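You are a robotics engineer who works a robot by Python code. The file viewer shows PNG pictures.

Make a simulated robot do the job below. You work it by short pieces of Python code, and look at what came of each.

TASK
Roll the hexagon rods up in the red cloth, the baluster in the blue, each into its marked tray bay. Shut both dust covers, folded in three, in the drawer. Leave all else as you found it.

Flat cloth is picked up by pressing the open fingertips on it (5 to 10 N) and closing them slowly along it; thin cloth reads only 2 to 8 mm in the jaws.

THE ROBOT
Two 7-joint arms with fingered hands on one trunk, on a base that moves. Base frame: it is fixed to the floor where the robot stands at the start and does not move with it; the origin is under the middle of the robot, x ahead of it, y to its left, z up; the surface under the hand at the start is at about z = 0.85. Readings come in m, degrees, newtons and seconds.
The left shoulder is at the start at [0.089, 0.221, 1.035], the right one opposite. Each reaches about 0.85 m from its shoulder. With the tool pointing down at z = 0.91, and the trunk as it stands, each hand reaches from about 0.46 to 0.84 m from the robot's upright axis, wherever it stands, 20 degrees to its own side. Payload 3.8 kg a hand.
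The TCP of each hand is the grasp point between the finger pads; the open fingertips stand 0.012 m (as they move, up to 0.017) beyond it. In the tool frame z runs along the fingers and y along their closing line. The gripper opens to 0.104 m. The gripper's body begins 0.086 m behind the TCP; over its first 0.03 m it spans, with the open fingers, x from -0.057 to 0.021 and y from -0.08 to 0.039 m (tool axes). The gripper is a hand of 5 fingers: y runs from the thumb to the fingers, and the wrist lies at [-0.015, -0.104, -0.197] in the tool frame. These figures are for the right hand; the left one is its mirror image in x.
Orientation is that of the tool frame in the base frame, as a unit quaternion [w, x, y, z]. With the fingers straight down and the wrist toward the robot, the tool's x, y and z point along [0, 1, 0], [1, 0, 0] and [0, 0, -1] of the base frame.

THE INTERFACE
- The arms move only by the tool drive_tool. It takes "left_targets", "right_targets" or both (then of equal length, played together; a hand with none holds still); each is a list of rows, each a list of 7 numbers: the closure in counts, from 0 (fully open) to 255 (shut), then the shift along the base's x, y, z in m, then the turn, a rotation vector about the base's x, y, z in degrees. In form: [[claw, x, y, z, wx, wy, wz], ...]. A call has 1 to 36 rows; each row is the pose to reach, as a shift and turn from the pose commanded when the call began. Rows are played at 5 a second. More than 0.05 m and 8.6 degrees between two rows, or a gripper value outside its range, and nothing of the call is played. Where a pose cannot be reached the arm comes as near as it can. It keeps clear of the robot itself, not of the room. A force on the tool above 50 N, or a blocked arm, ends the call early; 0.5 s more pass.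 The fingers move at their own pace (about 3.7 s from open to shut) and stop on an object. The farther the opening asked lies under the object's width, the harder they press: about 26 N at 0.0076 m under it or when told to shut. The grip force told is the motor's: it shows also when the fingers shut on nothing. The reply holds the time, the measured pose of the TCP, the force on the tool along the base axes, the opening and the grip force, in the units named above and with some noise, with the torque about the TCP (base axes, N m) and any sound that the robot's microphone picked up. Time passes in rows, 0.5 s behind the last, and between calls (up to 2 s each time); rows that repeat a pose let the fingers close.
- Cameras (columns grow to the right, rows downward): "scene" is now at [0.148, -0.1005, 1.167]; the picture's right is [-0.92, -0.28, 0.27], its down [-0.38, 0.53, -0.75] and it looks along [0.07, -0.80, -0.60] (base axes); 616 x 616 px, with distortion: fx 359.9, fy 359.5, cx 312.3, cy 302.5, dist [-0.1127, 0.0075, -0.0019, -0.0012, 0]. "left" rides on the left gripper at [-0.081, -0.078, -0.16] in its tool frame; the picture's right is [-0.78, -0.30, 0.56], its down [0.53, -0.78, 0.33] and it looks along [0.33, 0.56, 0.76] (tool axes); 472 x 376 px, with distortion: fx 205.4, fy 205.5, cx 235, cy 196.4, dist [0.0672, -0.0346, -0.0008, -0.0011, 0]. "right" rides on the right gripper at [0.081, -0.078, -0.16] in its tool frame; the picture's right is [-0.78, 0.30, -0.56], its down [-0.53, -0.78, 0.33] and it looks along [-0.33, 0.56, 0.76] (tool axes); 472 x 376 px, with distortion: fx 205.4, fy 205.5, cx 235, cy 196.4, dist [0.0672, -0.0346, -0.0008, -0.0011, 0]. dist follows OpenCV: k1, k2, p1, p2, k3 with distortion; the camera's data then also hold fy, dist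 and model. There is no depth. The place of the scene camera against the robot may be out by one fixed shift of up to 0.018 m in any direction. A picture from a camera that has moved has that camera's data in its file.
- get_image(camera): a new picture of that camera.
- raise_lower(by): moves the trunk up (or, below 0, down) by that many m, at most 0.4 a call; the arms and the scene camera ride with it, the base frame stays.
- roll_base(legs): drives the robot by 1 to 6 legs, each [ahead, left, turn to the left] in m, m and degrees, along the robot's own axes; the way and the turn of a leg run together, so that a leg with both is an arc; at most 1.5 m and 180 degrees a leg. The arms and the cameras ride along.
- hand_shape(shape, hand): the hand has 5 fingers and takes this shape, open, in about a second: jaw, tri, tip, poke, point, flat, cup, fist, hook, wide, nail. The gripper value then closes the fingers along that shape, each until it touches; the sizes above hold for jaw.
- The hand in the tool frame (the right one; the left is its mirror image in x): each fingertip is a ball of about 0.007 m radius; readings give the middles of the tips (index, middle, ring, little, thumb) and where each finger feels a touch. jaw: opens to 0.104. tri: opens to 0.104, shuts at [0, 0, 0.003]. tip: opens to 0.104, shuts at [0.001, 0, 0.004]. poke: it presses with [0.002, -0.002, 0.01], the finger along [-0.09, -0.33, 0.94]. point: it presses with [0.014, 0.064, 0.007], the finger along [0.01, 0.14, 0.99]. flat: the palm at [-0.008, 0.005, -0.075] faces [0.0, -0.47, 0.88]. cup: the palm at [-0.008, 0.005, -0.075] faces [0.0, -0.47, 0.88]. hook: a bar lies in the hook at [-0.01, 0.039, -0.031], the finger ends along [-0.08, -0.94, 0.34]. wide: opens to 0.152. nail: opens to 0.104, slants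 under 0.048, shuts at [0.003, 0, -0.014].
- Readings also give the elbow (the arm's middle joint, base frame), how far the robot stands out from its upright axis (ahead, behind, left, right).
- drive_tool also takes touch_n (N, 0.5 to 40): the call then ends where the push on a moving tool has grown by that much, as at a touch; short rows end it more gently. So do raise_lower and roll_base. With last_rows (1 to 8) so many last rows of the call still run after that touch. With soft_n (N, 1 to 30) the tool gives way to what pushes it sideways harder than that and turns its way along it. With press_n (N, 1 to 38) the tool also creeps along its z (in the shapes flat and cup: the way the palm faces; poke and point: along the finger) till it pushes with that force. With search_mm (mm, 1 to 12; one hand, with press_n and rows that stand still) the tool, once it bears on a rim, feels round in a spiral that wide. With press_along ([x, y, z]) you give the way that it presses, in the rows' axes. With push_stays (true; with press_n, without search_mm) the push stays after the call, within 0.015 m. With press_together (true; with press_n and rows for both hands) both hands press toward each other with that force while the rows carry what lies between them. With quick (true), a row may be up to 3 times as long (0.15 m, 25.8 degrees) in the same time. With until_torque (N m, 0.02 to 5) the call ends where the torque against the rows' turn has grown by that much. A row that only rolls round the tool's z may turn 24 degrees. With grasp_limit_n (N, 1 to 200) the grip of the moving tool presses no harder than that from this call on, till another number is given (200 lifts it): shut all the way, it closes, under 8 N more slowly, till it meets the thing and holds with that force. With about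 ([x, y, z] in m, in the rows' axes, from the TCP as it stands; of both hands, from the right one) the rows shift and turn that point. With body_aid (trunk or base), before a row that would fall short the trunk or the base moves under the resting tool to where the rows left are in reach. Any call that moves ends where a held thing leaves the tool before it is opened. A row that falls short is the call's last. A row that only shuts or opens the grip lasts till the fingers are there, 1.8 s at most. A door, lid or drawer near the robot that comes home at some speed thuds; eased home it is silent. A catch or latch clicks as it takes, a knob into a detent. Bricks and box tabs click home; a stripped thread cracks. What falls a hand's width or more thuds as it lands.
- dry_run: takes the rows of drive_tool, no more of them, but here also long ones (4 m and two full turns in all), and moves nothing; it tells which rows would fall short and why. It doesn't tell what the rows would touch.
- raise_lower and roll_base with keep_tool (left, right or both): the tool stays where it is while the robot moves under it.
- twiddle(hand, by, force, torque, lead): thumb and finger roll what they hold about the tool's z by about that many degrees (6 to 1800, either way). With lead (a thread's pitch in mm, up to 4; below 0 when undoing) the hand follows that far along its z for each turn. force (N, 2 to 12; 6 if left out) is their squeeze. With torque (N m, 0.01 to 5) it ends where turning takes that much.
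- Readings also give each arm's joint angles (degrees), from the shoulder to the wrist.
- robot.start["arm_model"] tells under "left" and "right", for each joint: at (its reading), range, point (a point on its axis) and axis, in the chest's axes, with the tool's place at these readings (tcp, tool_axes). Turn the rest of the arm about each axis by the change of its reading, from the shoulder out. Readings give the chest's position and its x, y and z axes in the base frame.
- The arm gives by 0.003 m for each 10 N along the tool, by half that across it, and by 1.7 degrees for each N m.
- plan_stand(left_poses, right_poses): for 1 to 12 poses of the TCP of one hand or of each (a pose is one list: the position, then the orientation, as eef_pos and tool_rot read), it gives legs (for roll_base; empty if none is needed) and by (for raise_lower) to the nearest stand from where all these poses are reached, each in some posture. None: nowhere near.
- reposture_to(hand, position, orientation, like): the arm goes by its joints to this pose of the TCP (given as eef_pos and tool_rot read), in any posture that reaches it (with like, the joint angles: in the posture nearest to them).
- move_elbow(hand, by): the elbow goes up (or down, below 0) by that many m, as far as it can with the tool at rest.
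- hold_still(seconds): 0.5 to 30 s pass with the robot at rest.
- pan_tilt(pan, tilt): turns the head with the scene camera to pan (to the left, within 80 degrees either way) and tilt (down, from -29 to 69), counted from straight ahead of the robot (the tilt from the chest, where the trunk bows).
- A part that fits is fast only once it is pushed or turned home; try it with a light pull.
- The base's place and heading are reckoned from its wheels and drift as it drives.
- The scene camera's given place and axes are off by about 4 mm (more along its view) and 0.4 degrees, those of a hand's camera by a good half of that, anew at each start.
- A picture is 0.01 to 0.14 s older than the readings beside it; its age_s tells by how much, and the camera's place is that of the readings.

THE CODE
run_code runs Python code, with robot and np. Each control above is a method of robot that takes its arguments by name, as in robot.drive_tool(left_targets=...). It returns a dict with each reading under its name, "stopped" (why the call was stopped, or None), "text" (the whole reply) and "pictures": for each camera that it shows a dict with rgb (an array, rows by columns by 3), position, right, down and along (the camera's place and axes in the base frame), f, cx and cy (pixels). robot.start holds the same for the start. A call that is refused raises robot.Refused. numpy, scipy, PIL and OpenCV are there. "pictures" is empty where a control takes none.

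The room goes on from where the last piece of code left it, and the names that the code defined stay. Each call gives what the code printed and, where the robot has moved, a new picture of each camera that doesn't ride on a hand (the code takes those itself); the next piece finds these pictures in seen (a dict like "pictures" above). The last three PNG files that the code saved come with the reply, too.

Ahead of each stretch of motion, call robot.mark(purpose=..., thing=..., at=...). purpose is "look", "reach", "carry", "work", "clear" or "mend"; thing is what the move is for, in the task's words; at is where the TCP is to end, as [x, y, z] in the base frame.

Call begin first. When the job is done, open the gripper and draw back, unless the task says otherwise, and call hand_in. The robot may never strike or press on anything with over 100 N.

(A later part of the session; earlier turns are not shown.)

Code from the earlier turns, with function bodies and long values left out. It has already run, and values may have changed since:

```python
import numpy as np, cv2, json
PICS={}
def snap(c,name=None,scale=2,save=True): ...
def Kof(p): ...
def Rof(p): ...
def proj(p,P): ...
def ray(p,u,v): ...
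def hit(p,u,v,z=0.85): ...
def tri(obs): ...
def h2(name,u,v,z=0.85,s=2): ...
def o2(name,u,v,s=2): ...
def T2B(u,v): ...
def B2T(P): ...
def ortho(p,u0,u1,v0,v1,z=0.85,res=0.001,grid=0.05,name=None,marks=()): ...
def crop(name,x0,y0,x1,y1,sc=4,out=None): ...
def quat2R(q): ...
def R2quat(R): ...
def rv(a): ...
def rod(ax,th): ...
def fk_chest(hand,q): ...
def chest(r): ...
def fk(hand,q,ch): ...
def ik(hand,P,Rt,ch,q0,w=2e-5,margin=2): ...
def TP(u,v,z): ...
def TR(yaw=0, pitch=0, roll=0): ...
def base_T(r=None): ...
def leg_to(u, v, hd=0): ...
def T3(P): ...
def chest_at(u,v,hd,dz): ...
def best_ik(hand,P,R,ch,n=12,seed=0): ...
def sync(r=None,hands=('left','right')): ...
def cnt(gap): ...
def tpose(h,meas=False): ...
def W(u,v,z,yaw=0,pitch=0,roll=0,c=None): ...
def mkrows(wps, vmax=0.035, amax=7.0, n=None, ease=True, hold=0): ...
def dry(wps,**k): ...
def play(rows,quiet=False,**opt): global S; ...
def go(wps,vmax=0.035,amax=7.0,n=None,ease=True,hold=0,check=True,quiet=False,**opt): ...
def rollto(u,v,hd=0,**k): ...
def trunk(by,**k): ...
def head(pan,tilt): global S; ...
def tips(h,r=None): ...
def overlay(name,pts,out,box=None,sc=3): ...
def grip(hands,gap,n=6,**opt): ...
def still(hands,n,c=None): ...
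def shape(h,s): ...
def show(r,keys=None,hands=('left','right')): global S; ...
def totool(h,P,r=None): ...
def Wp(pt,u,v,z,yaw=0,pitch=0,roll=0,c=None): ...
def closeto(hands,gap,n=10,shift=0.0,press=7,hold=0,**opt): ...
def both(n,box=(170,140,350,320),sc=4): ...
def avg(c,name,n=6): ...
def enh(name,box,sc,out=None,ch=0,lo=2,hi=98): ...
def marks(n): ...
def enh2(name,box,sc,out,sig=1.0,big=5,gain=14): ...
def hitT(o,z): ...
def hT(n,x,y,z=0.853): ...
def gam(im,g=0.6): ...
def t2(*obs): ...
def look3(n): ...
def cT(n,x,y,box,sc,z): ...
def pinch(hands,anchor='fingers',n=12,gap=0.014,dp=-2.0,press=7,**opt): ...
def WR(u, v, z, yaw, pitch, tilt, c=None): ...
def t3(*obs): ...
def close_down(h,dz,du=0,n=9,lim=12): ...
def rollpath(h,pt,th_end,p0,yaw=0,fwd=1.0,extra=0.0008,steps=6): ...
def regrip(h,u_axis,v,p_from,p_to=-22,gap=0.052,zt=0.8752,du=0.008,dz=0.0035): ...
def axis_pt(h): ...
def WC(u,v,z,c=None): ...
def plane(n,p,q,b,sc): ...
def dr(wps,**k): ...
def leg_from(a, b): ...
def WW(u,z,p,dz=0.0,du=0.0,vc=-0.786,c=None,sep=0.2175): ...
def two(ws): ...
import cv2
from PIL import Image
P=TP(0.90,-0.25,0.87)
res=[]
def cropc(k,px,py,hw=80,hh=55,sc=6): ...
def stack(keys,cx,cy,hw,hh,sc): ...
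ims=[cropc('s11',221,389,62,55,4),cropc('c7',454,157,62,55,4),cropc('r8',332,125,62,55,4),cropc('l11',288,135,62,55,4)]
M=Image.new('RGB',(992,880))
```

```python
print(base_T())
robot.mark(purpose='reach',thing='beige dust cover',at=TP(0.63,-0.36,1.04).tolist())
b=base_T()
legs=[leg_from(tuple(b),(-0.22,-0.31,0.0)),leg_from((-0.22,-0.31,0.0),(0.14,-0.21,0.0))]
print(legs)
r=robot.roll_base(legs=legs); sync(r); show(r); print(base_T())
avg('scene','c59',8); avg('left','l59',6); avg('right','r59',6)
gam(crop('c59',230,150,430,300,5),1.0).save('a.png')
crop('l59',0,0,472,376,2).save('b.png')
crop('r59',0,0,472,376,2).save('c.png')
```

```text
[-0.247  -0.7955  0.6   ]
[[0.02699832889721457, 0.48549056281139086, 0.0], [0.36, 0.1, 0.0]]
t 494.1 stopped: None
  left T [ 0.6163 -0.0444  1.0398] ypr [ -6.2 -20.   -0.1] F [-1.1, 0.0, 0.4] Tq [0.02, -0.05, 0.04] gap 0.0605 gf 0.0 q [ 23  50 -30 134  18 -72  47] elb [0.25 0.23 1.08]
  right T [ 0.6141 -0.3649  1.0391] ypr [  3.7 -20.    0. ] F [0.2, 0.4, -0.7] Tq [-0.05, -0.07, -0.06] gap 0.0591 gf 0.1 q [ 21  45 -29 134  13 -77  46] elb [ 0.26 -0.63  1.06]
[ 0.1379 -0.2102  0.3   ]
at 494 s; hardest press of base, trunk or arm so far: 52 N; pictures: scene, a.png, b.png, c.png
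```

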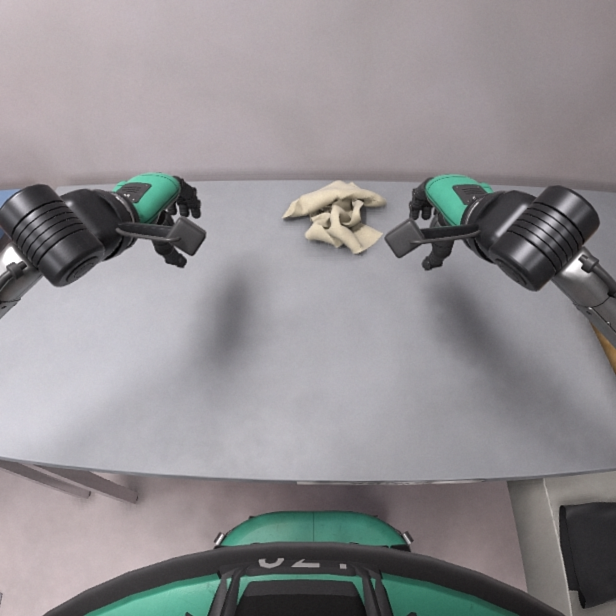

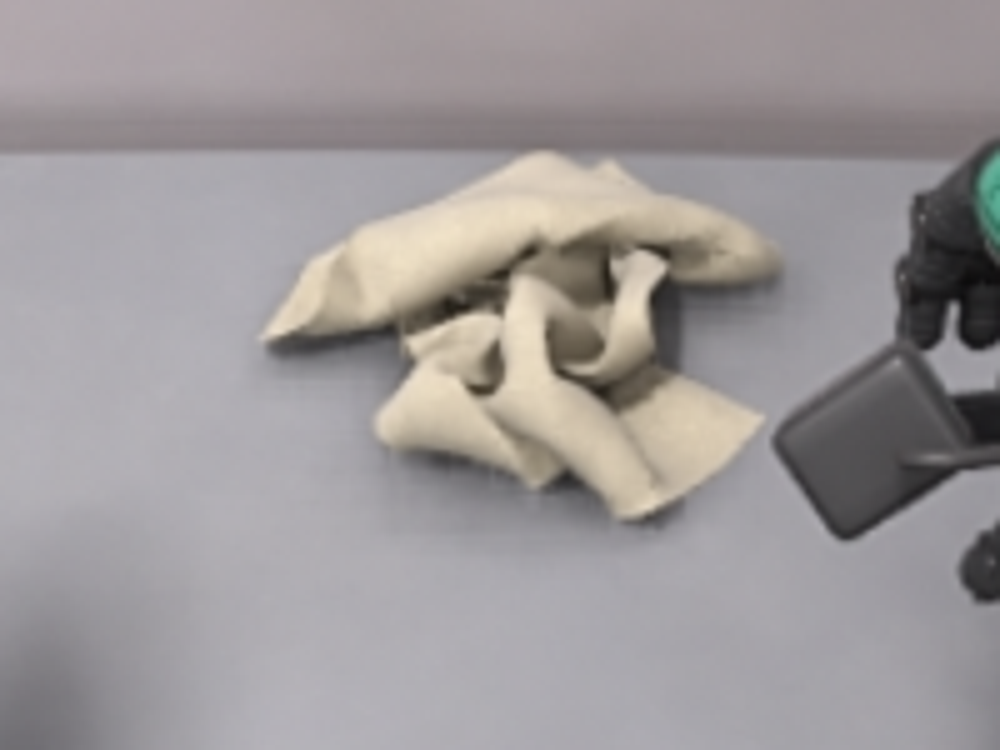

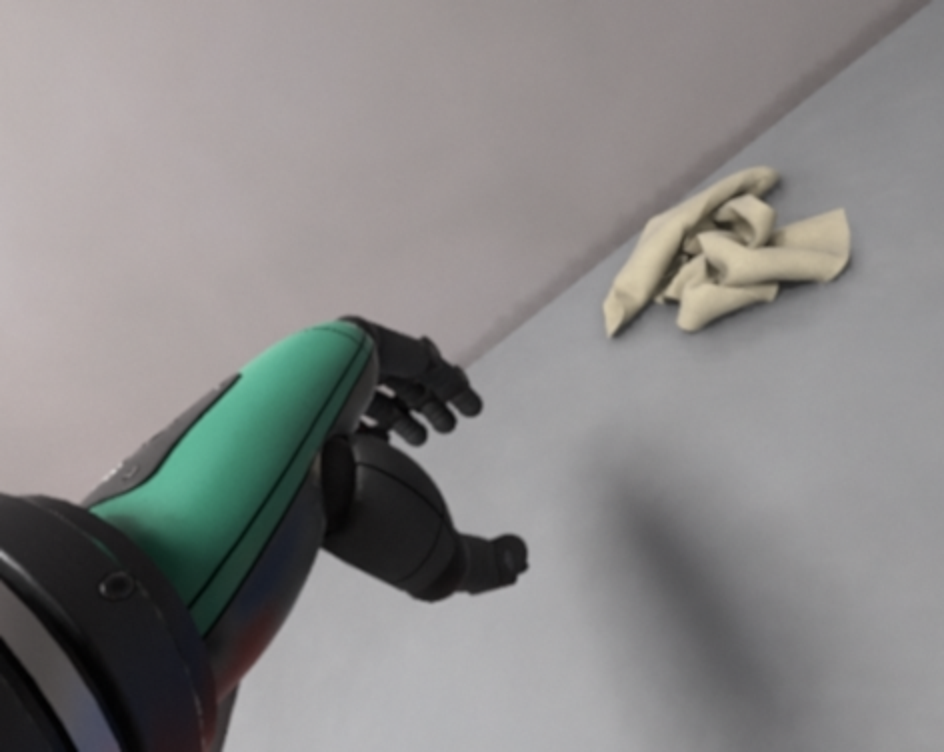

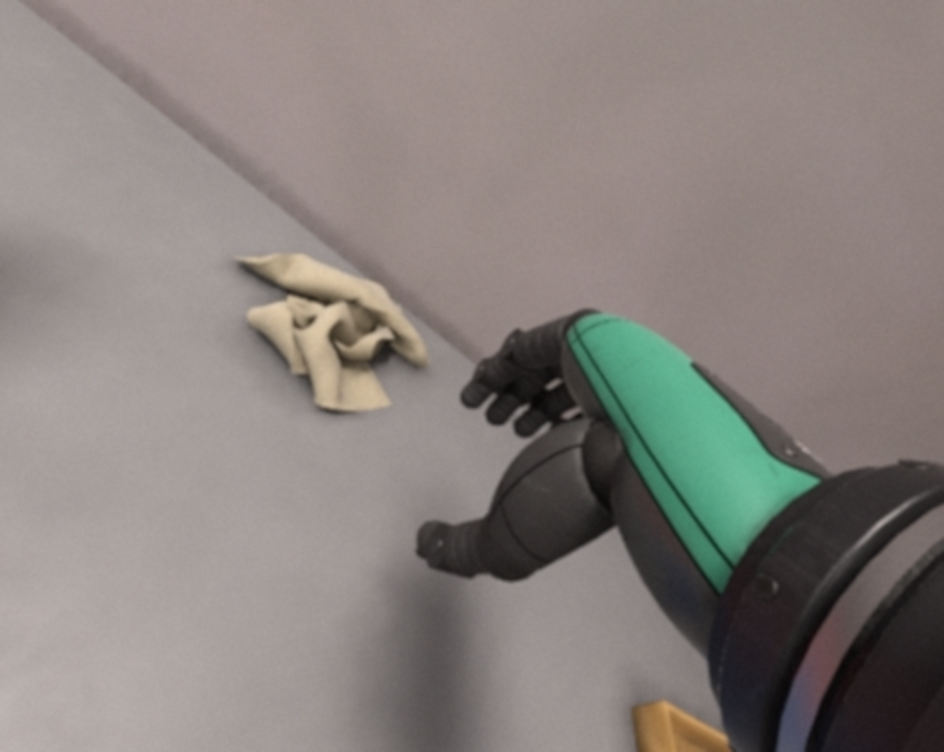

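```python
def sharp(im,s=5,k=0.8):
    a=np.asarray(im).astype(np.float32); a=a+k*(a-cv2.GaussianBlur(a,(0,0),s)); return Image.fromarray(np.clip(a,0,255).astype(np.uint8))
avg('left','l59',16); avg('right','r59',16); avg('scene','c59',16)
sharp(crop('l59',295,75,435,180,7),7).save('b.png')
sharp(crop('r59',110,115,225,215,8),8).save('c.png')
sharp(crop('c59',275,170,395,265,8),8).save('a.png')
C=(230,150)
pts={'cornerR':((765,418),(845,210),(390,405)),'nearfold':((618,519),(833,280),(315,404)),'c4':((533,489),(773,300),(292,374)),'cornerL':((263,340),(610,337),(236,258)),'leftfold':((377,432),(688,331),(248,318)),'Rend':((783,262),(780,176),(428,366))}
for k,(a,b,c) in pts.items():
    print(k,t3(('c59',*a,C,5),('l59',*b,(0,0),2),('r59',*c,(0,0),2)), cT('c59',*a,C,5,0.856))
print('edge',cT('c59',300,480,(0,0),1,0.853),cT('c59',100,468,(0,0),1,0.853),cT('c59',300,180,(0,0),1,0.853))
```

```text
cornerR (array([ 0.8049, -0.354 ,  0.8743]), array([0.0032, 0.0061, 0.0034])) [ 0.8301 -0.3587  0.856 ]
nearfold (array([ 0.746 , -0.2915,  0.8765]), array([0.0039, 0.0052, 0.0052])) [ 0.7683 -0.2911  0.856 ]
c4 (array([ 0.7676, -0.2602,  0.8714]), array([0.0046, 0.0046, 0.0046])) [ 0.7856 -0.2574  0.856 ]
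cornerL (array([ 0.8626, -0.1487,  0.8686]), array([0.0058, 0.0064, 0.0049])) [ 0.8807 -0.1413  0.856 ]
leftfold (array([ 0.7954, -0.2   ,  0.8735]), array([0.0073, 0.0065, 0.0049])) [ 0.82   -0.1928  0.856 ]
Rend (array([ 0.9031, -0.3745,  0.8764]), array([0.0057, 0.0086, 0.0035])) [ 0.9396 -0.381   0.856 ]
edge [ 0.343  -0.1926  0.853 ] [0.3484 0.0905 0.853 ] [ 1.0317 -0.1773  0.853 ]
at 494 s; hardest press of base, trunk or arm so far: 52 N; pictures: b.png, c.png, a.png
```

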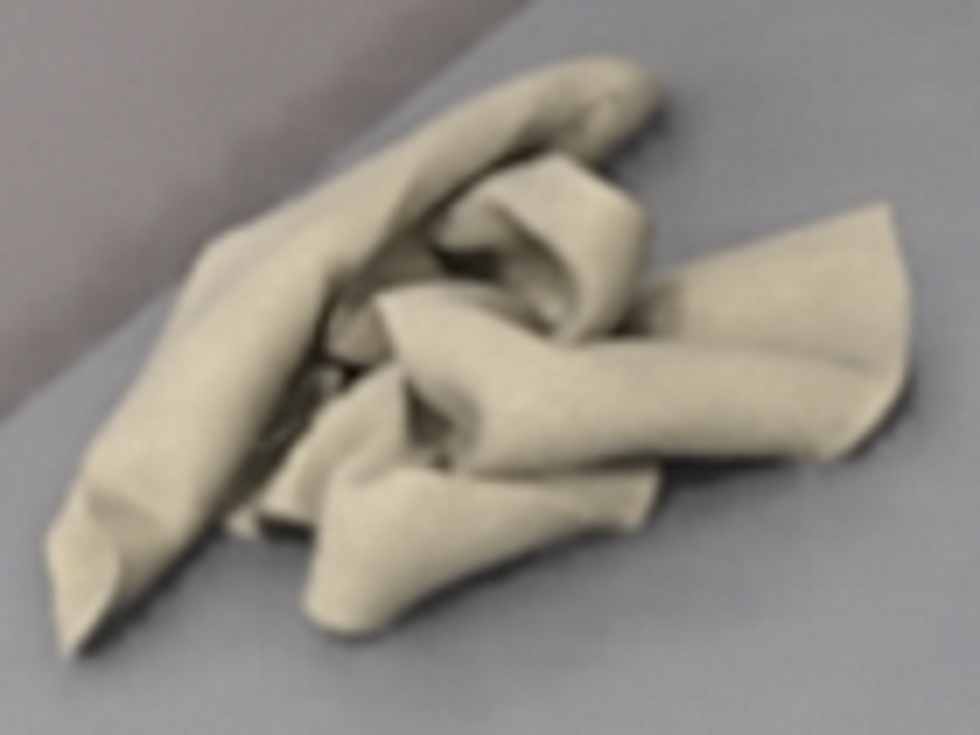

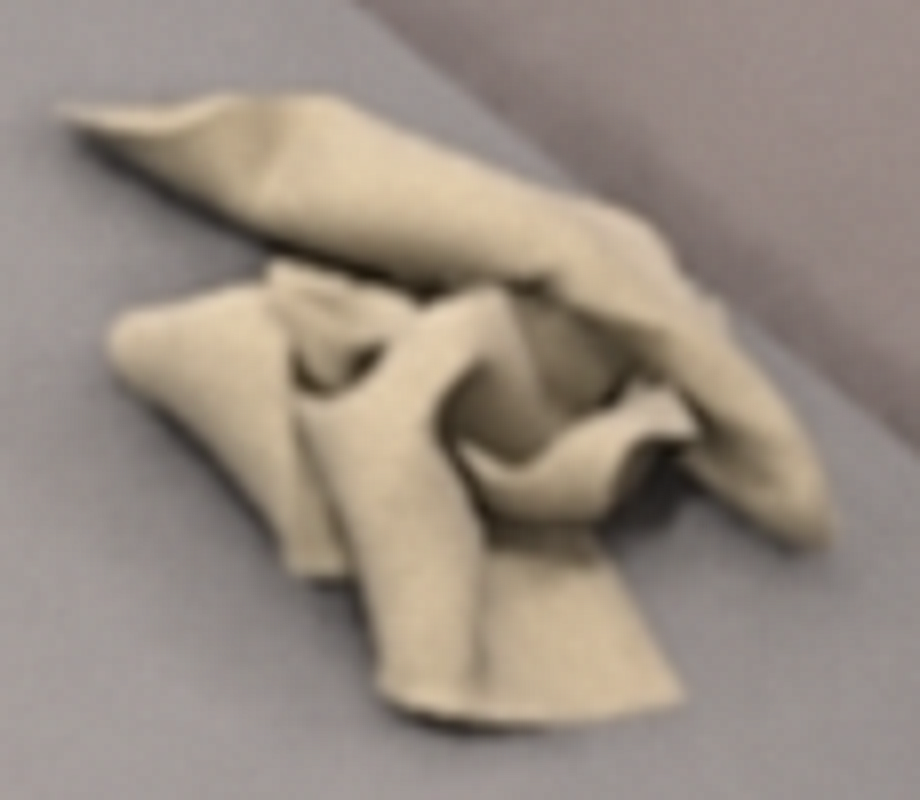

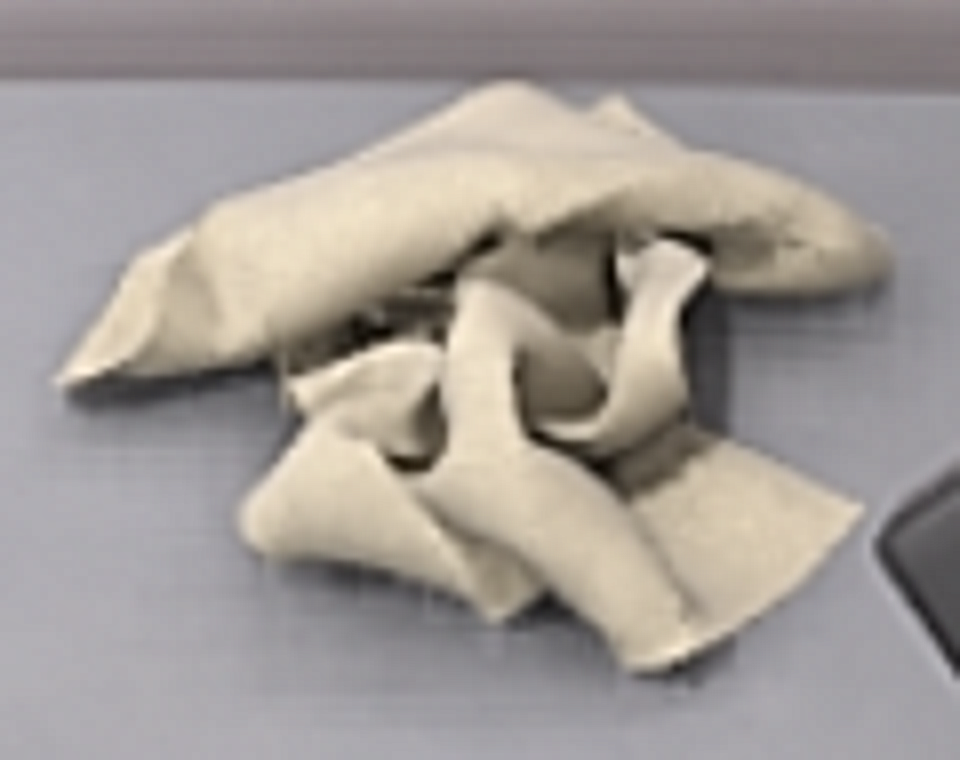

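```python
robot.mark(purpose='reach',thing='beige dust cover',at=TP(0.825,-0.318,0.868).tolist())
wps={'right':[W(0.74,-0.355,1.0,25,-13,c=cnt(0.05)),W(0.812,-0.328,0.935,42,-6,c=cnt(0.046))]}
print(dr({'right':wps['right']+[W(0.825,-0.318,0.868,42,-4,c=cnt(0.046))]}))
r=go(wps)
avg('right','r60',10); avg('left','l60',8); avg('scene','c60',6)
sharp(crop('r60',0,0,472,376,2),3).save('a.png')
sharp(crop('l60',295,45,455,180,6),6).save('b.png')
```

```text
every row is in reach
t 496.4 stopped: None
  right T [ 0.8114 -0.3279  0.9359] ypr [41.9 -6.2  0.1] F [0.2, 0.8, -0.2] Tq [-0.09, -0.01, -0.05] gap 0.0473 gf 0.0 q [ 58  18 -41  52  63 -55 -30] elb [ 0.41 -0.5   1.12]
at 496 s; hardest press of base, trunk or arm so far: 52 N; pictures: scene, a.png, b.png
```

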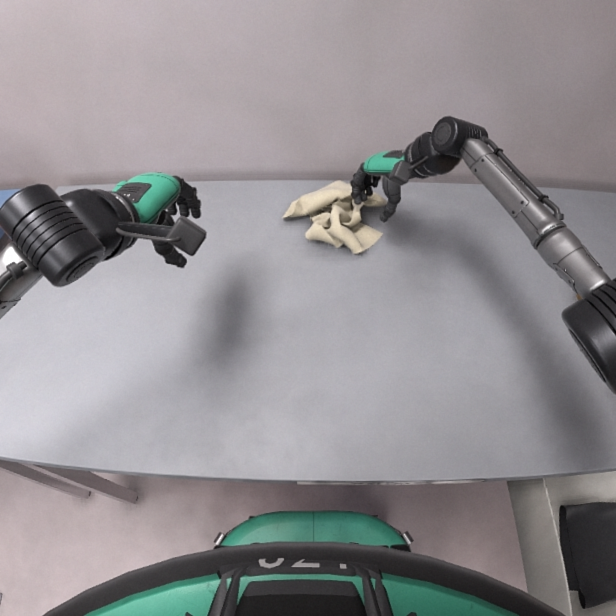

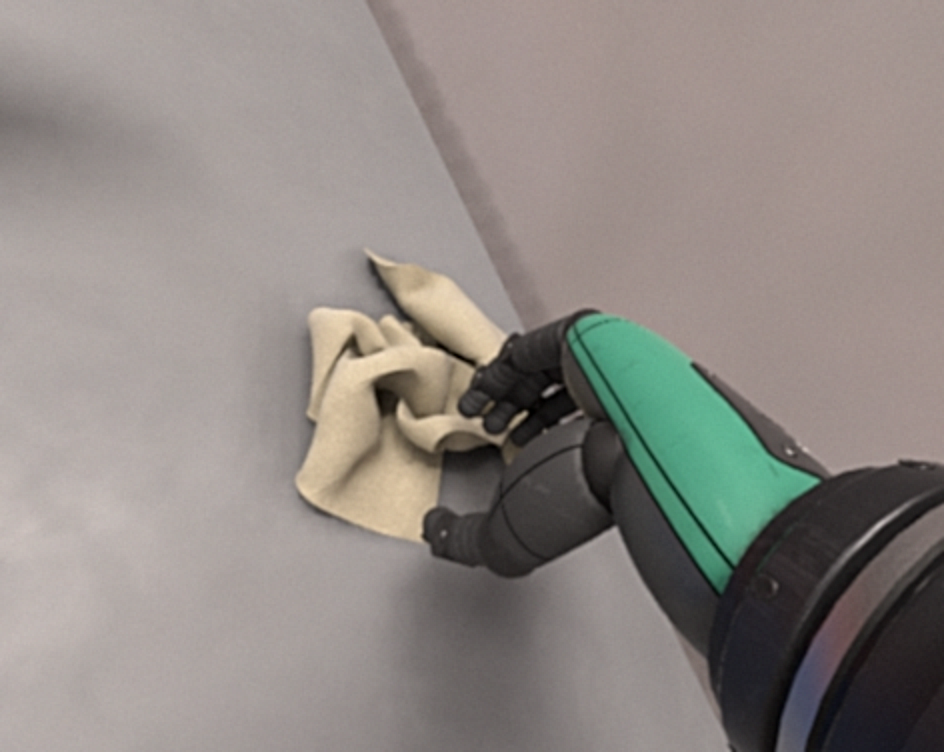

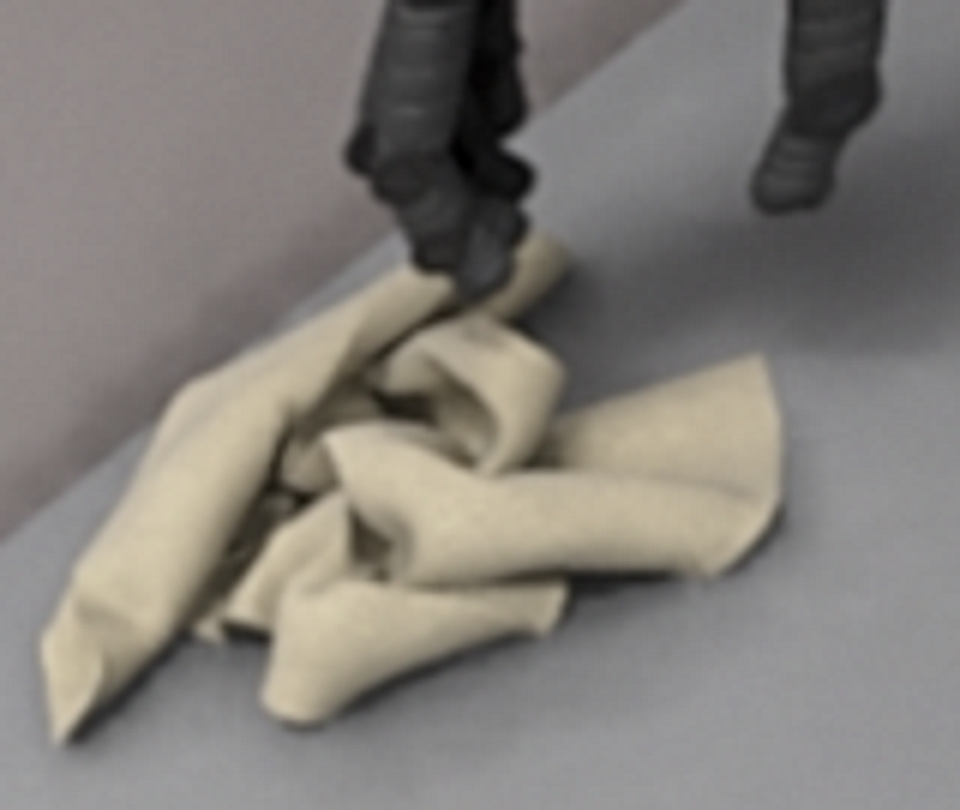

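```python
for nm,(x,y) in dict(e2a=(415,540),e2b=(360,526),e2c=(320,508),fold=(297,487),e1a=(438,505),e1b=(443,455),valley=(345,480),valley2=(385,425),c4=(310,418),cL=(365,248)).items():
    print(nm,hT('r60',x,y,0.855))
im=ortho(PICS['r60'],0.72,1.0,-0.42,-0.10,z=0.855,res=0.0004,grid=0.02,name='a.png')
sharp(crop('r60',135,115,275,285,6),6).save('b.png')
print(tips('right'))
```

```text
e2a [ 0.8202 -0.3509  0.855 ]
e2b [ 0.7916 -0.3293  0.855 ]
e2c [ 0.7746 -0.3114  0.855 ]
fold [ 0.7673 -0.2963  0.855 ]
e1a [ 0.8454 -0.3387  0.855 ]
e1b [ 0.8658 -0.3096  0.855 ]
valley [ 0.7932 -0.3019  0.855 ]
valley2 [ 0.832 -0.277  0.855]
c4 [ 0.7874 -0.2604  0.855 ]
cL [ 0.8793 -0.134   0.855 ]
[[ 0.743  -0.4791  0.9352]
 [ 0.7509 -0.4938  0.9356]
 [ 0.7596 -0.5088  0.9393]
 [ 0.7671 -0.5207  0.9511]
 [ 0.6921 -0.5152  0.9297]]
at 496 s; hardest press of base, trunk or arm so far: 52 N; pictures: a.png.png, b.png
```

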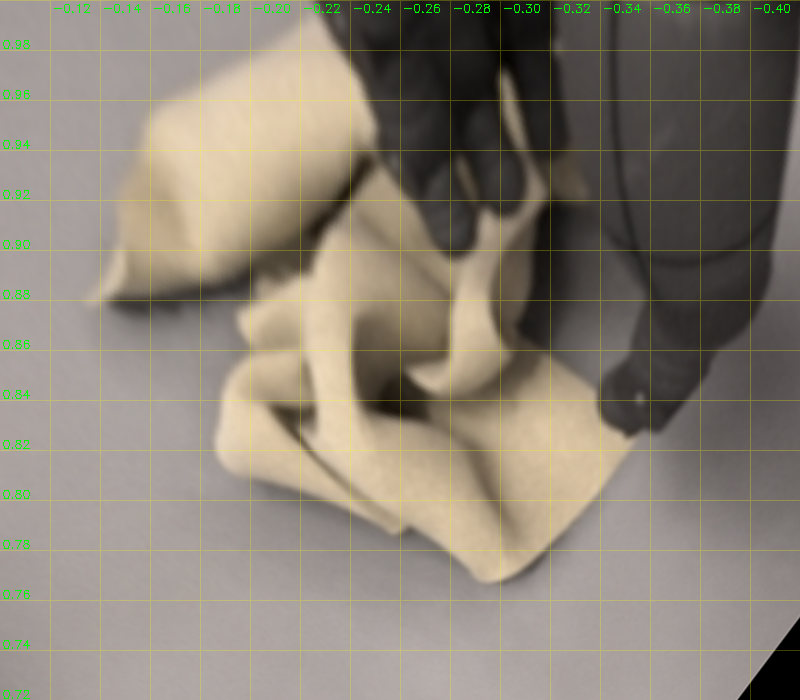

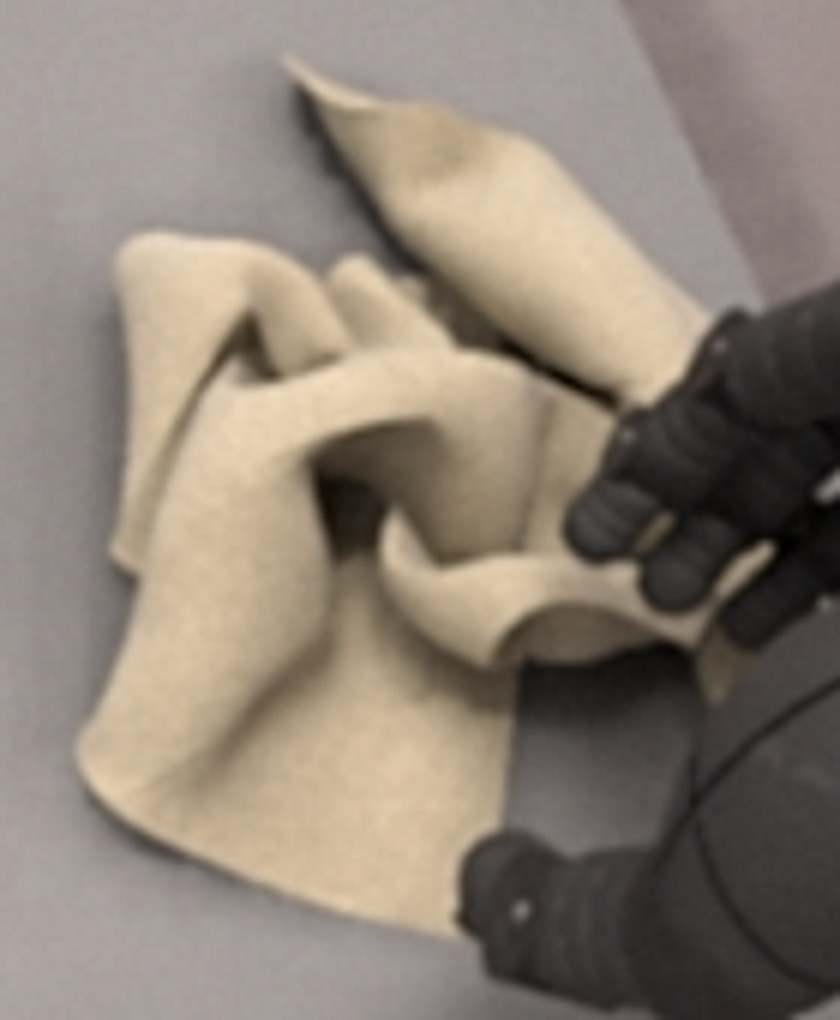

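```python
A=(135,115);B=(275,170);L=(295,45)
print('loop front',t3(('r60',490,660,A,6),('c59',688,395,B,8),('l60',562,380,L,6)))
print('loop tip',t3(('r60',395,512,A,6),('c59',537,422,B,8),('l60',485,472,L,6)))
print('corner',t3(('r60',478,940,A,6),('c59',863,510,B,8),('l60',763,356,L,6)))
print('nearfold',t3(('r60',80,760,A,6),('c59',628,668,B,8),('l60',712,573,L,6)))
print('c4',t3(('r60',112,553,A,6),('c59',495,618,B,8),('l60',545,632,L,6)))
print('arch',t3(('r60',315,460,A,6),('c59',520,430,B,8),('l60',460,475,L,6)))
print('leftfold',t3(('r60',120,255,A,6),('c59',245,520,B,8),('l60',280,715,L,6)))
```

```text
loop front (array([ 0.8201, -0.3091,  0.9003]), array([0.0044, 0.0036, 0.0069]))
loop tip (array([ 0.8133, -0.2753,  0.8974]), array([0.0068, 0.0079, 0.0102]))
corner (array([ 0.8144, -0.3564,  0.868 ]), array([0.0053, 0.0021, 0.007 ]))
nearfold (array([ 0.7619, -0.2946,  0.8613]), array([0.0034, 0.0049, 0.0062]))
c4 (array([ 0.7786, -0.261 ,  0.8625]), array([0.0043, 0.004 , 0.007 ]))
arch (array([ 0.7985, -0.2661,  0.9086]), array([0.0033, 0.0043, 0.0051]))
leftfold (array([ 0.8033, -0.1989,  0.8704]), array([0.0018, 0.0062, 0.0055]))
at 496 s; hardest press of base, trunk or arm so far: 52 N; pictures: none, as the robot has not moved
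```

```python
c=cnt(0.039)
wps={'right':[W(0.806,-0.347,0.895,53,-3,c=c),W(0.812,-0.340,0.876,54,-2,c=c),W(0.830,-0.315,0.871,54,-2,c=c)]}
print(dr(wps))
r=go(wps,vmax=0.016)
avg('right','r61',8); avg('left','l61',8); avg('scene','c61',6)
sharp(crop('r61',120,120,320,320,4.5),5).save('a.png')
sharp(crop('l61',295,45,455,180,6),6).save('b.png')
sharp(crop('c61',275,170,415,275,7),7).save('c.png')
print([np.round(T3(t),4) for t in tips('right')])
```

```text
right hand would fall short: row 3, 4 (row 3: the arm is stretched; short by 0.01 m and 1.0 degrees; the last pose is in reach with the trunk moved by -0.15 m; with body_aid the robot looks for a place from which the rows are in reach)
Traceback (most recent call last):
  File "code179", line 4, in <module>
    r=go(wps,vmax=0.016)
  File "code11", line 62, in go
    if not d['text'].startswith('every row is in reach'): raise RuntimeError(d['text'])
                                                          ^^^^^^^^^^^^^^^^^^^^^^^^^^^^^
RuntimeError: right hand would fall short: row 6, 7, 8 (row 6: the arm is stretched; short by 0.013 m and 0.0 degrees; the last pose is in reach with the trunk moved by -0.15 m; with body_aid the robot looks for a place from which the rows are in reach)
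right fingertips at the last pose, as now bent (base frame): [[0.758, -0.466, 0.869], [0.77, -0.478, 0.869], [0.781, -0.491, 0.873], [0.791, -0.501, 0.885], [0.716, -0.511, 0.867]]
at 496 s; hardest press of base, trunk or arm so far: 52 N; pictures: scene
```

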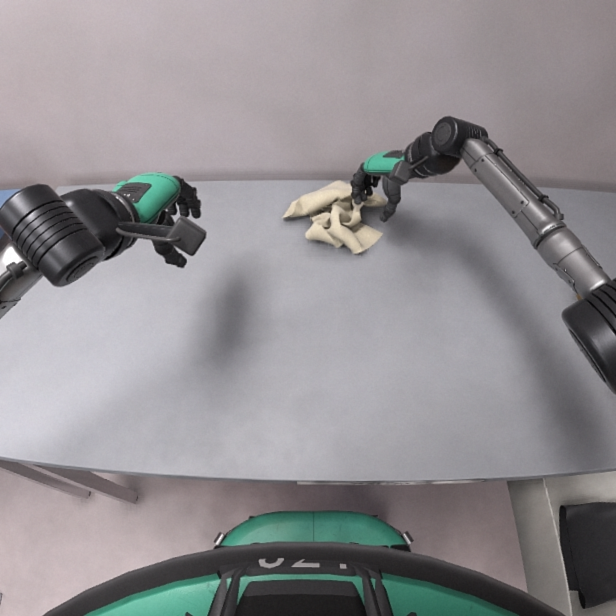

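```python
w=WR(0.828,-0.313,0.866,45,-1,-5,c)
print(w)
for yaw,p,t in [(45,-2,0),(45,0,-4),(45,1,-6),(42,0,-4),(45,0,4)]:
    for du in (0,0.008,0.016):
        ws={'right':[WR(0.812,-0.34,0.88,yaw,p,t,c),WR(0.828+du,-0.313,0.864,yaw,p,t,c)]}
        print(yaw,p,t,du,dr(ws)[:110])
```

```text
(array([ 0.7381, -0.4887,  0.866 ]), array([[-0.5303,  0.842 ,  0.0997],
       [ 0.8456,  0.5337, -0.01  ],
       [-0.0616,  0.079 , -0.995 ]]), 159.375)
45 -2 0 0 right hand would fall short: row 4 (row 4: the arm is stretched; short by 0.012 m and 0.0 degrees; the last po
45 -2 0 0.008 right hand would fall short: row 4 (row 4: the arm is stretched; short by 0.022 m and 0.0 degrees; the last po
45 -2 0 0.016 right hand would fall short: row 3, 4 (row 3: the arm is stretched; short by 0.003 m and 0.0 degrees; the last
45 0 -4 0 every row is in reach
45 0 -4 0.008 right hand would fall short: row 4 (row 4: the arm is stretched; short by 0.011 m and 0.0 degrees; the last po
45 0 -4 0.016 right hand would fall short: row 4 (row 4: the arm is stretched; short by 0.018 m and 0.0 degrees; the last po
45 1 -6 0 every row is in reach
45 1 -6 0.008 right hand would fall short: row 4 (row 4: the arm is stretched; short by 0.005 m and 0.0 degrees; the last po
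45 1 -6 0.016 right hand would fall short: row 4 (row 4: the arm is stretched; short by 0.014 m and 0.0 degrees; the last po
42 0 -4 0 every row is in reach
42 0 -4 0.008 right hand would fall short: row 4 (row 4: the arm is stretched; short by 0.005 m and 0.0 degrees; the last po
42 0 -4 0.016 right hand would fall short: row 4 (row 4: the arm is stretched; short by 0.014 m and 0.0 degrees; the last po
45 0 4 0 right hand would fall short: row 3, 4 (row 3: the arm is stretched; short by 0.014 m and 1.0 degrees; the last
45 0 4 0.008 right hand would fall short: row 3, 4 (row 3: the arm is stretched; short by 0.017 m and 1.0 degrees; the last
45 0 4 0.016 right hand would fall short: row 3, 4 (row 3: the arm is stretched; short by 0.021 m and 1.0 degrees; the last
at 496 s; hardest press of base, trunk or arm so far: 52 N; pictures: scene
```

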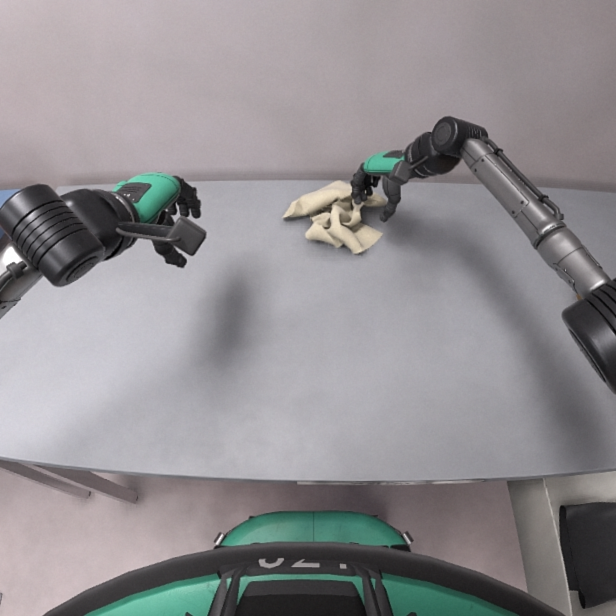

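```python
r=robot.raise_lower(by=-0.11,keep_tool='both'); sync(r); show(r)
print(T3(np.array(r['chest position'])))
c=cnt(0.039)
wps={'right':[WR(0.806,-0.345,0.895,48,-2,-1,c),WR(0.811,-0.339,0.876,50,-1,-2,c),WR(0.829,-0.314,0.871,50,-1,-2,c)]}
print(dr({'right':wps['right']+[WR(0.837,-0.314,0.862,50,-1,-2,c)]}))
```

```text
t 498.7 stopped: None
  left T [ 0.615  -0.0442  1.0412] ypr [ -6.3 -20.1   0.3] F [-1.4, 0.0, 0.4] Tq [0.01, -0.09, 0.04] gap 0.0605 gf 0.0 q [ 43  48 -22 140  33 -92  44] elb [0.33 0.22 0.99]
  right T [ 0.8107 -0.3283  0.9362] ypr [41.8 -6.3 -0.1] F [0.2, 0.5, -0.4] Tq [-0.04, -0.01, -0.03] gap 0.0473 gf 0.0 q [ 67  25 -39  72  61 -69 -16] elb [ 0.44 -0.54  1.02]
[ 0.1505 -0.2093  1.1498]
every row is in reach
at 499 s; hardest press of base, trunk or arm so far: 52 N; pictures: scene
```

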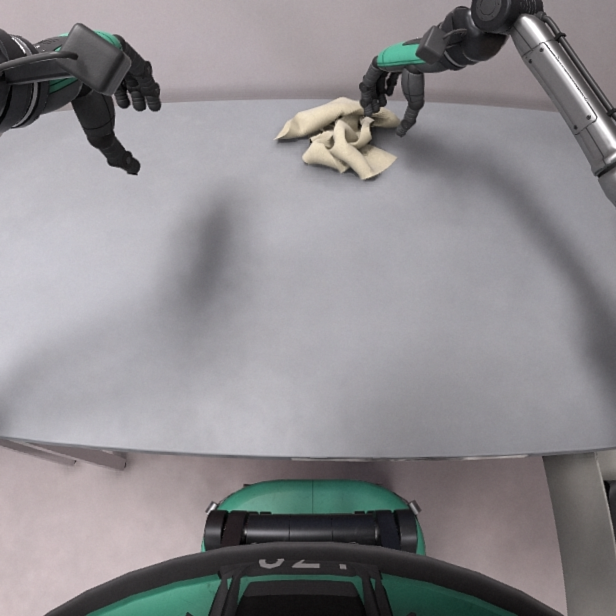

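```python
r=go(wps,vmax=0.016)
avg('right','r61',8); avg('left','l61',8); avg('scene','c61',6)
sharp(crop('r61',120,120,320,320,4.5),5).save('a.png')
sharp(crop('l61',295,45,455,180,6),6).save('b.png')
sharp(crop('c61',270,80,430,200,6),6).save('c.png')
print([np.round(T3(t),4) for t in tips('right')])
```

```text
t 500.8 stopped: None
  right T [ 0.8299 -0.3138  0.8698] ypr [50.1 -1.9 -1.2] F [0.5, 0.2, -0.1] Tq [-0.03, 0.07, 0.01] gap 0.0389 gf 0.0 q [ 70  17 -41  52  64 -66 -34] elb [ 0.45 -0.5   1.03]
[array([ 0.8433, -0.29  ,  0.8671]), array([ 0.8545, -0.3011,  0.8669]), array([ 0.8687, -0.3117,  0.8717]), array([ 0.8813, -0.3191,  0.8835]), array([ 0.8121, -0.3352,  0.8649])]
at 501 s; hardest press of base, trunk or arm so far: 52 N; pictures: scene, a.png, b.png, c.png
```

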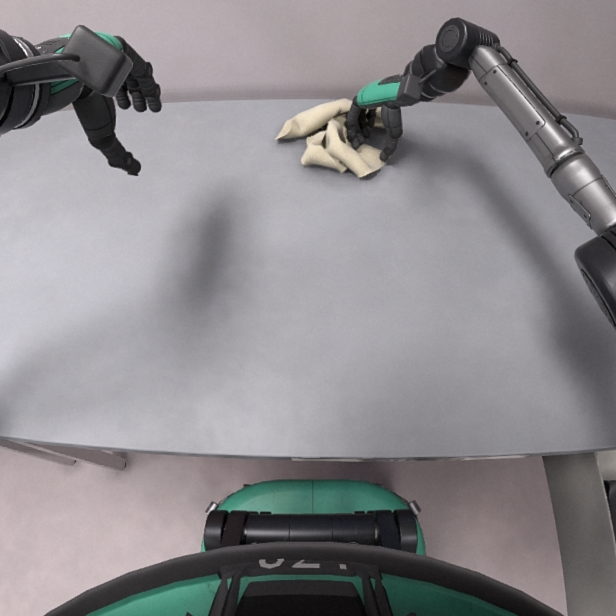

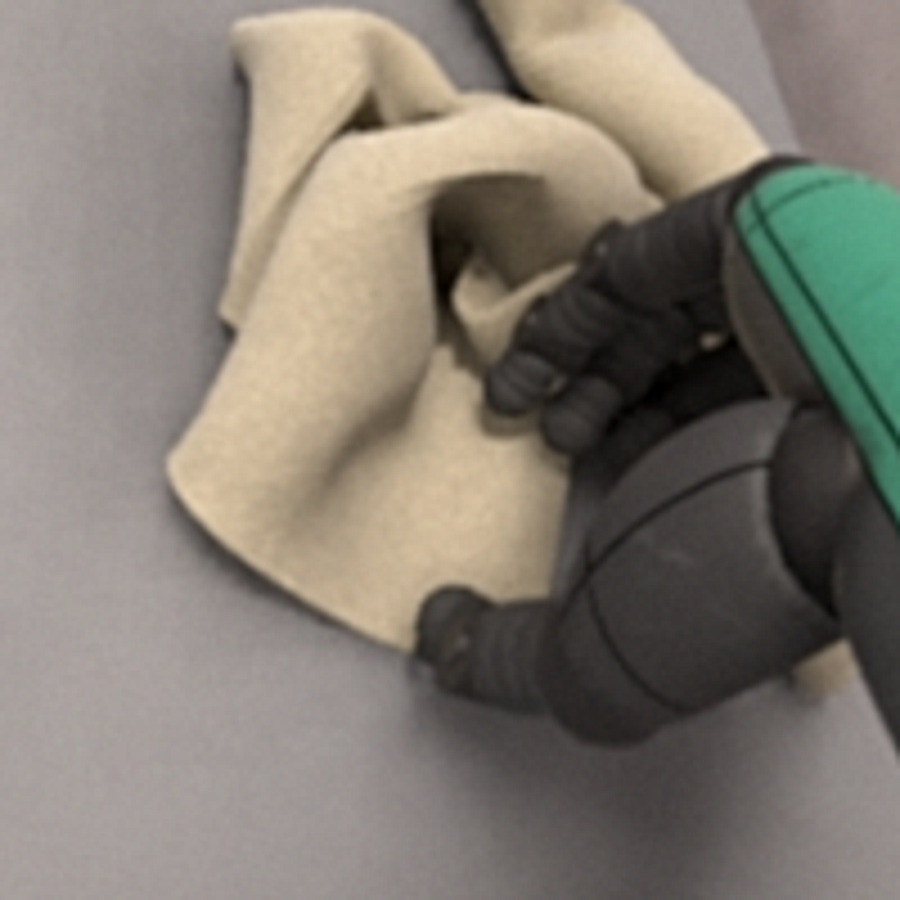

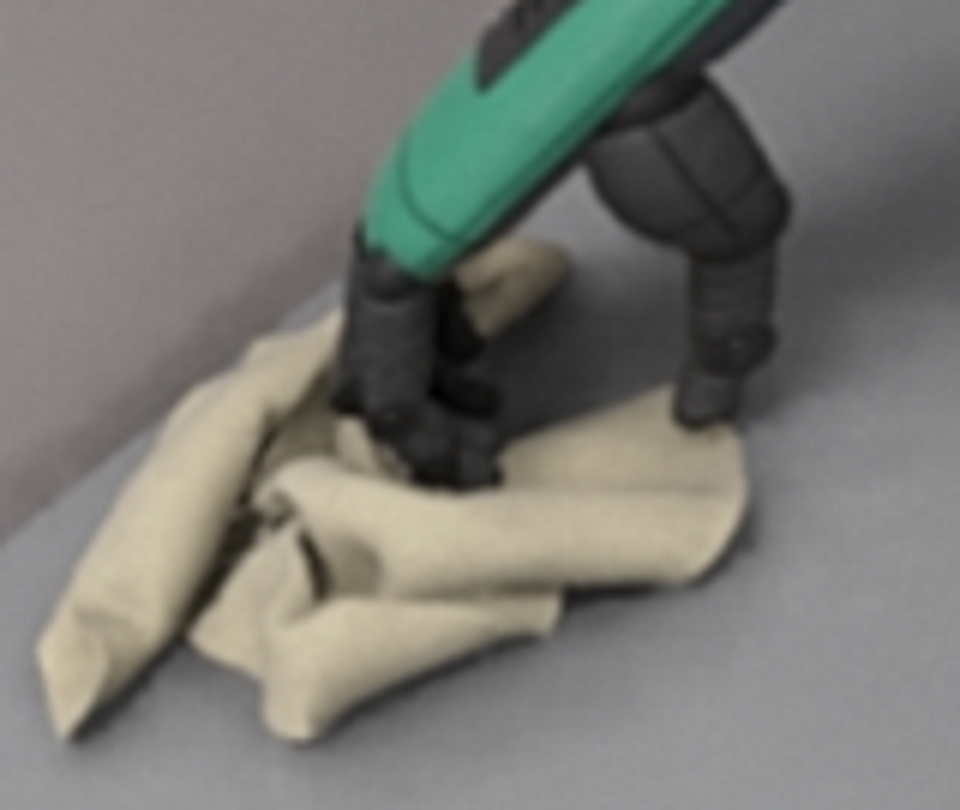

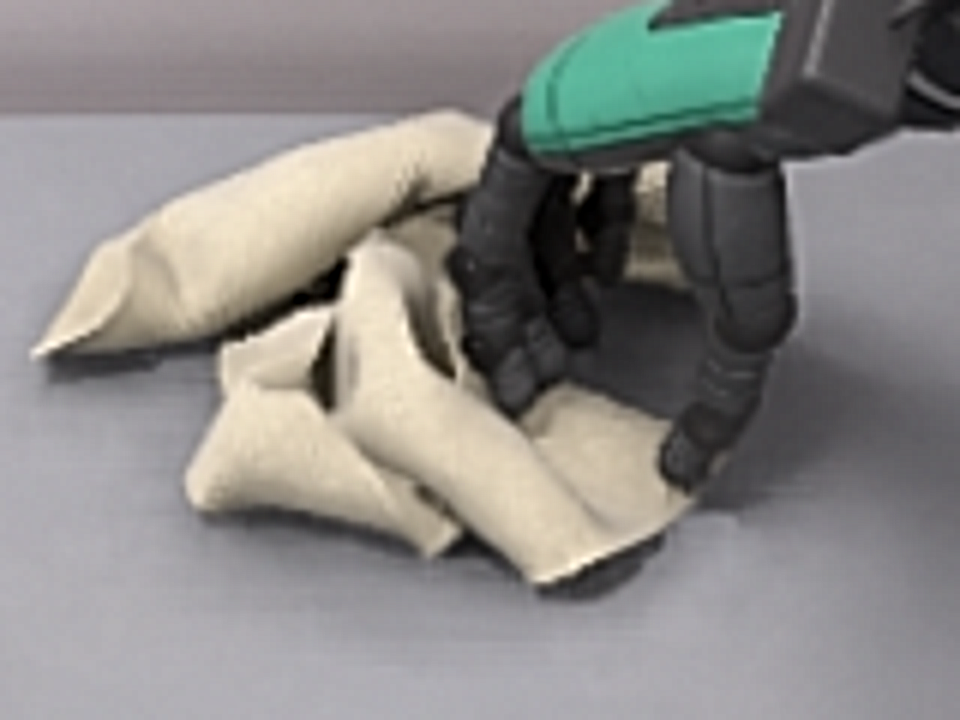

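```python
A=(120,120)
for nm,(x,y) in dict(e2a=(410,650),e2b=(330,615),e2c=(250,565),e1a=(550,598),e1b=(568,480),sh=(510,425)).items():
    print(nm,cT('r61',x,y,A,4.5,0.856))
print('thumb',cT('r61',450,625,A,4.5,0.865),'index',cT('r61',517,383,A,4.5,0.867))
```

```text
e2a [ 0.8081 -0.3323  0.856 ]
e2b [ 0.7932 -0.3215  0.856 ]
e2c [ 0.78   -0.3088  0.856 ]
e1a [ 0.8458 -0.3315  0.856 ]
e1b [ 0.8611 -0.3068  0.856 ]
sh [ 0.8484 -0.2912  0.856 ]
thumb [ 0.8128 -0.3299  0.865 ] index [ 0.8449 -0.2839  0.867 ]
at 501 s; hardest press of base, trunk or arm so far: 52 N; pictures: none, as the robot has not moved
```

```python
r=go({'right':[WR(0.8315,-0.310,0.869,50,0,-2,c)]},n=2,quiet=True)
robot.mark(purpose='work',thing='beige dust cover',at=TP(0.822,-0.322,0.865).tolist())
r=play(still(['right'],4),press_n=6.5)
r=pinch(['right'],'thumb',n=9,press=6.5)
r=play(still(['right'],4,255),press_n=5,grasp_limit_n=18)
sync(r,['right'])
avg('right','r62',6); avg('left','l62',6)
sharp(crop('r62',120,120,320,320,4.5),5).save('a.png')
sharp(crop('l62',295,45,455,180,6),6).save('b.png')
```

```text
t 502.4 stopped: None
  right T [ 0.8322 -0.3094  0.8656] ypr [50.1 -1.  -1.4] F [-0.6, -0.2, 6.6] Tq [-0.15, 0.17, -0.01] gap 0.0392 gf 0.1 q [ 71  15 -42  50  63 -66 -34] elb [ 0.46 -0.49  1.03]
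  > right_mean force: [-0.14, -0.03, 3.41]
t 504.8 stopped: None
  right T [ 0.8244 -0.3187  0.8632] ypr [50.1 -3.2 -1.5] F [1.4, 0.2, 5.2] Tq [-0.03, -0.03, -0.03] gap 0.0137 gf 5.4 q [ 67  19 -41  56  64 -65 -33] elb [ 0.44 -0.51  1.02]
t 506.4 stopped: None
  right T [ 0.8244 -0.319   0.8637] ypr [50.1 -3.2 -1.5] F [0.2, 0.0, 5.5] Tq [-0.02, 0.01, -0.02] gap 0.0084 gf 17.8 q [ 67  19 -40  56  64 -65 -33] elb [ 0.44 -0.51  1.02]
  > right_mean force: [0.44, 0.5, 5.09]
at 506 s; hardest press of base, trunk or arm so far: 52 N; pictures: scene, a.png, b.png
```

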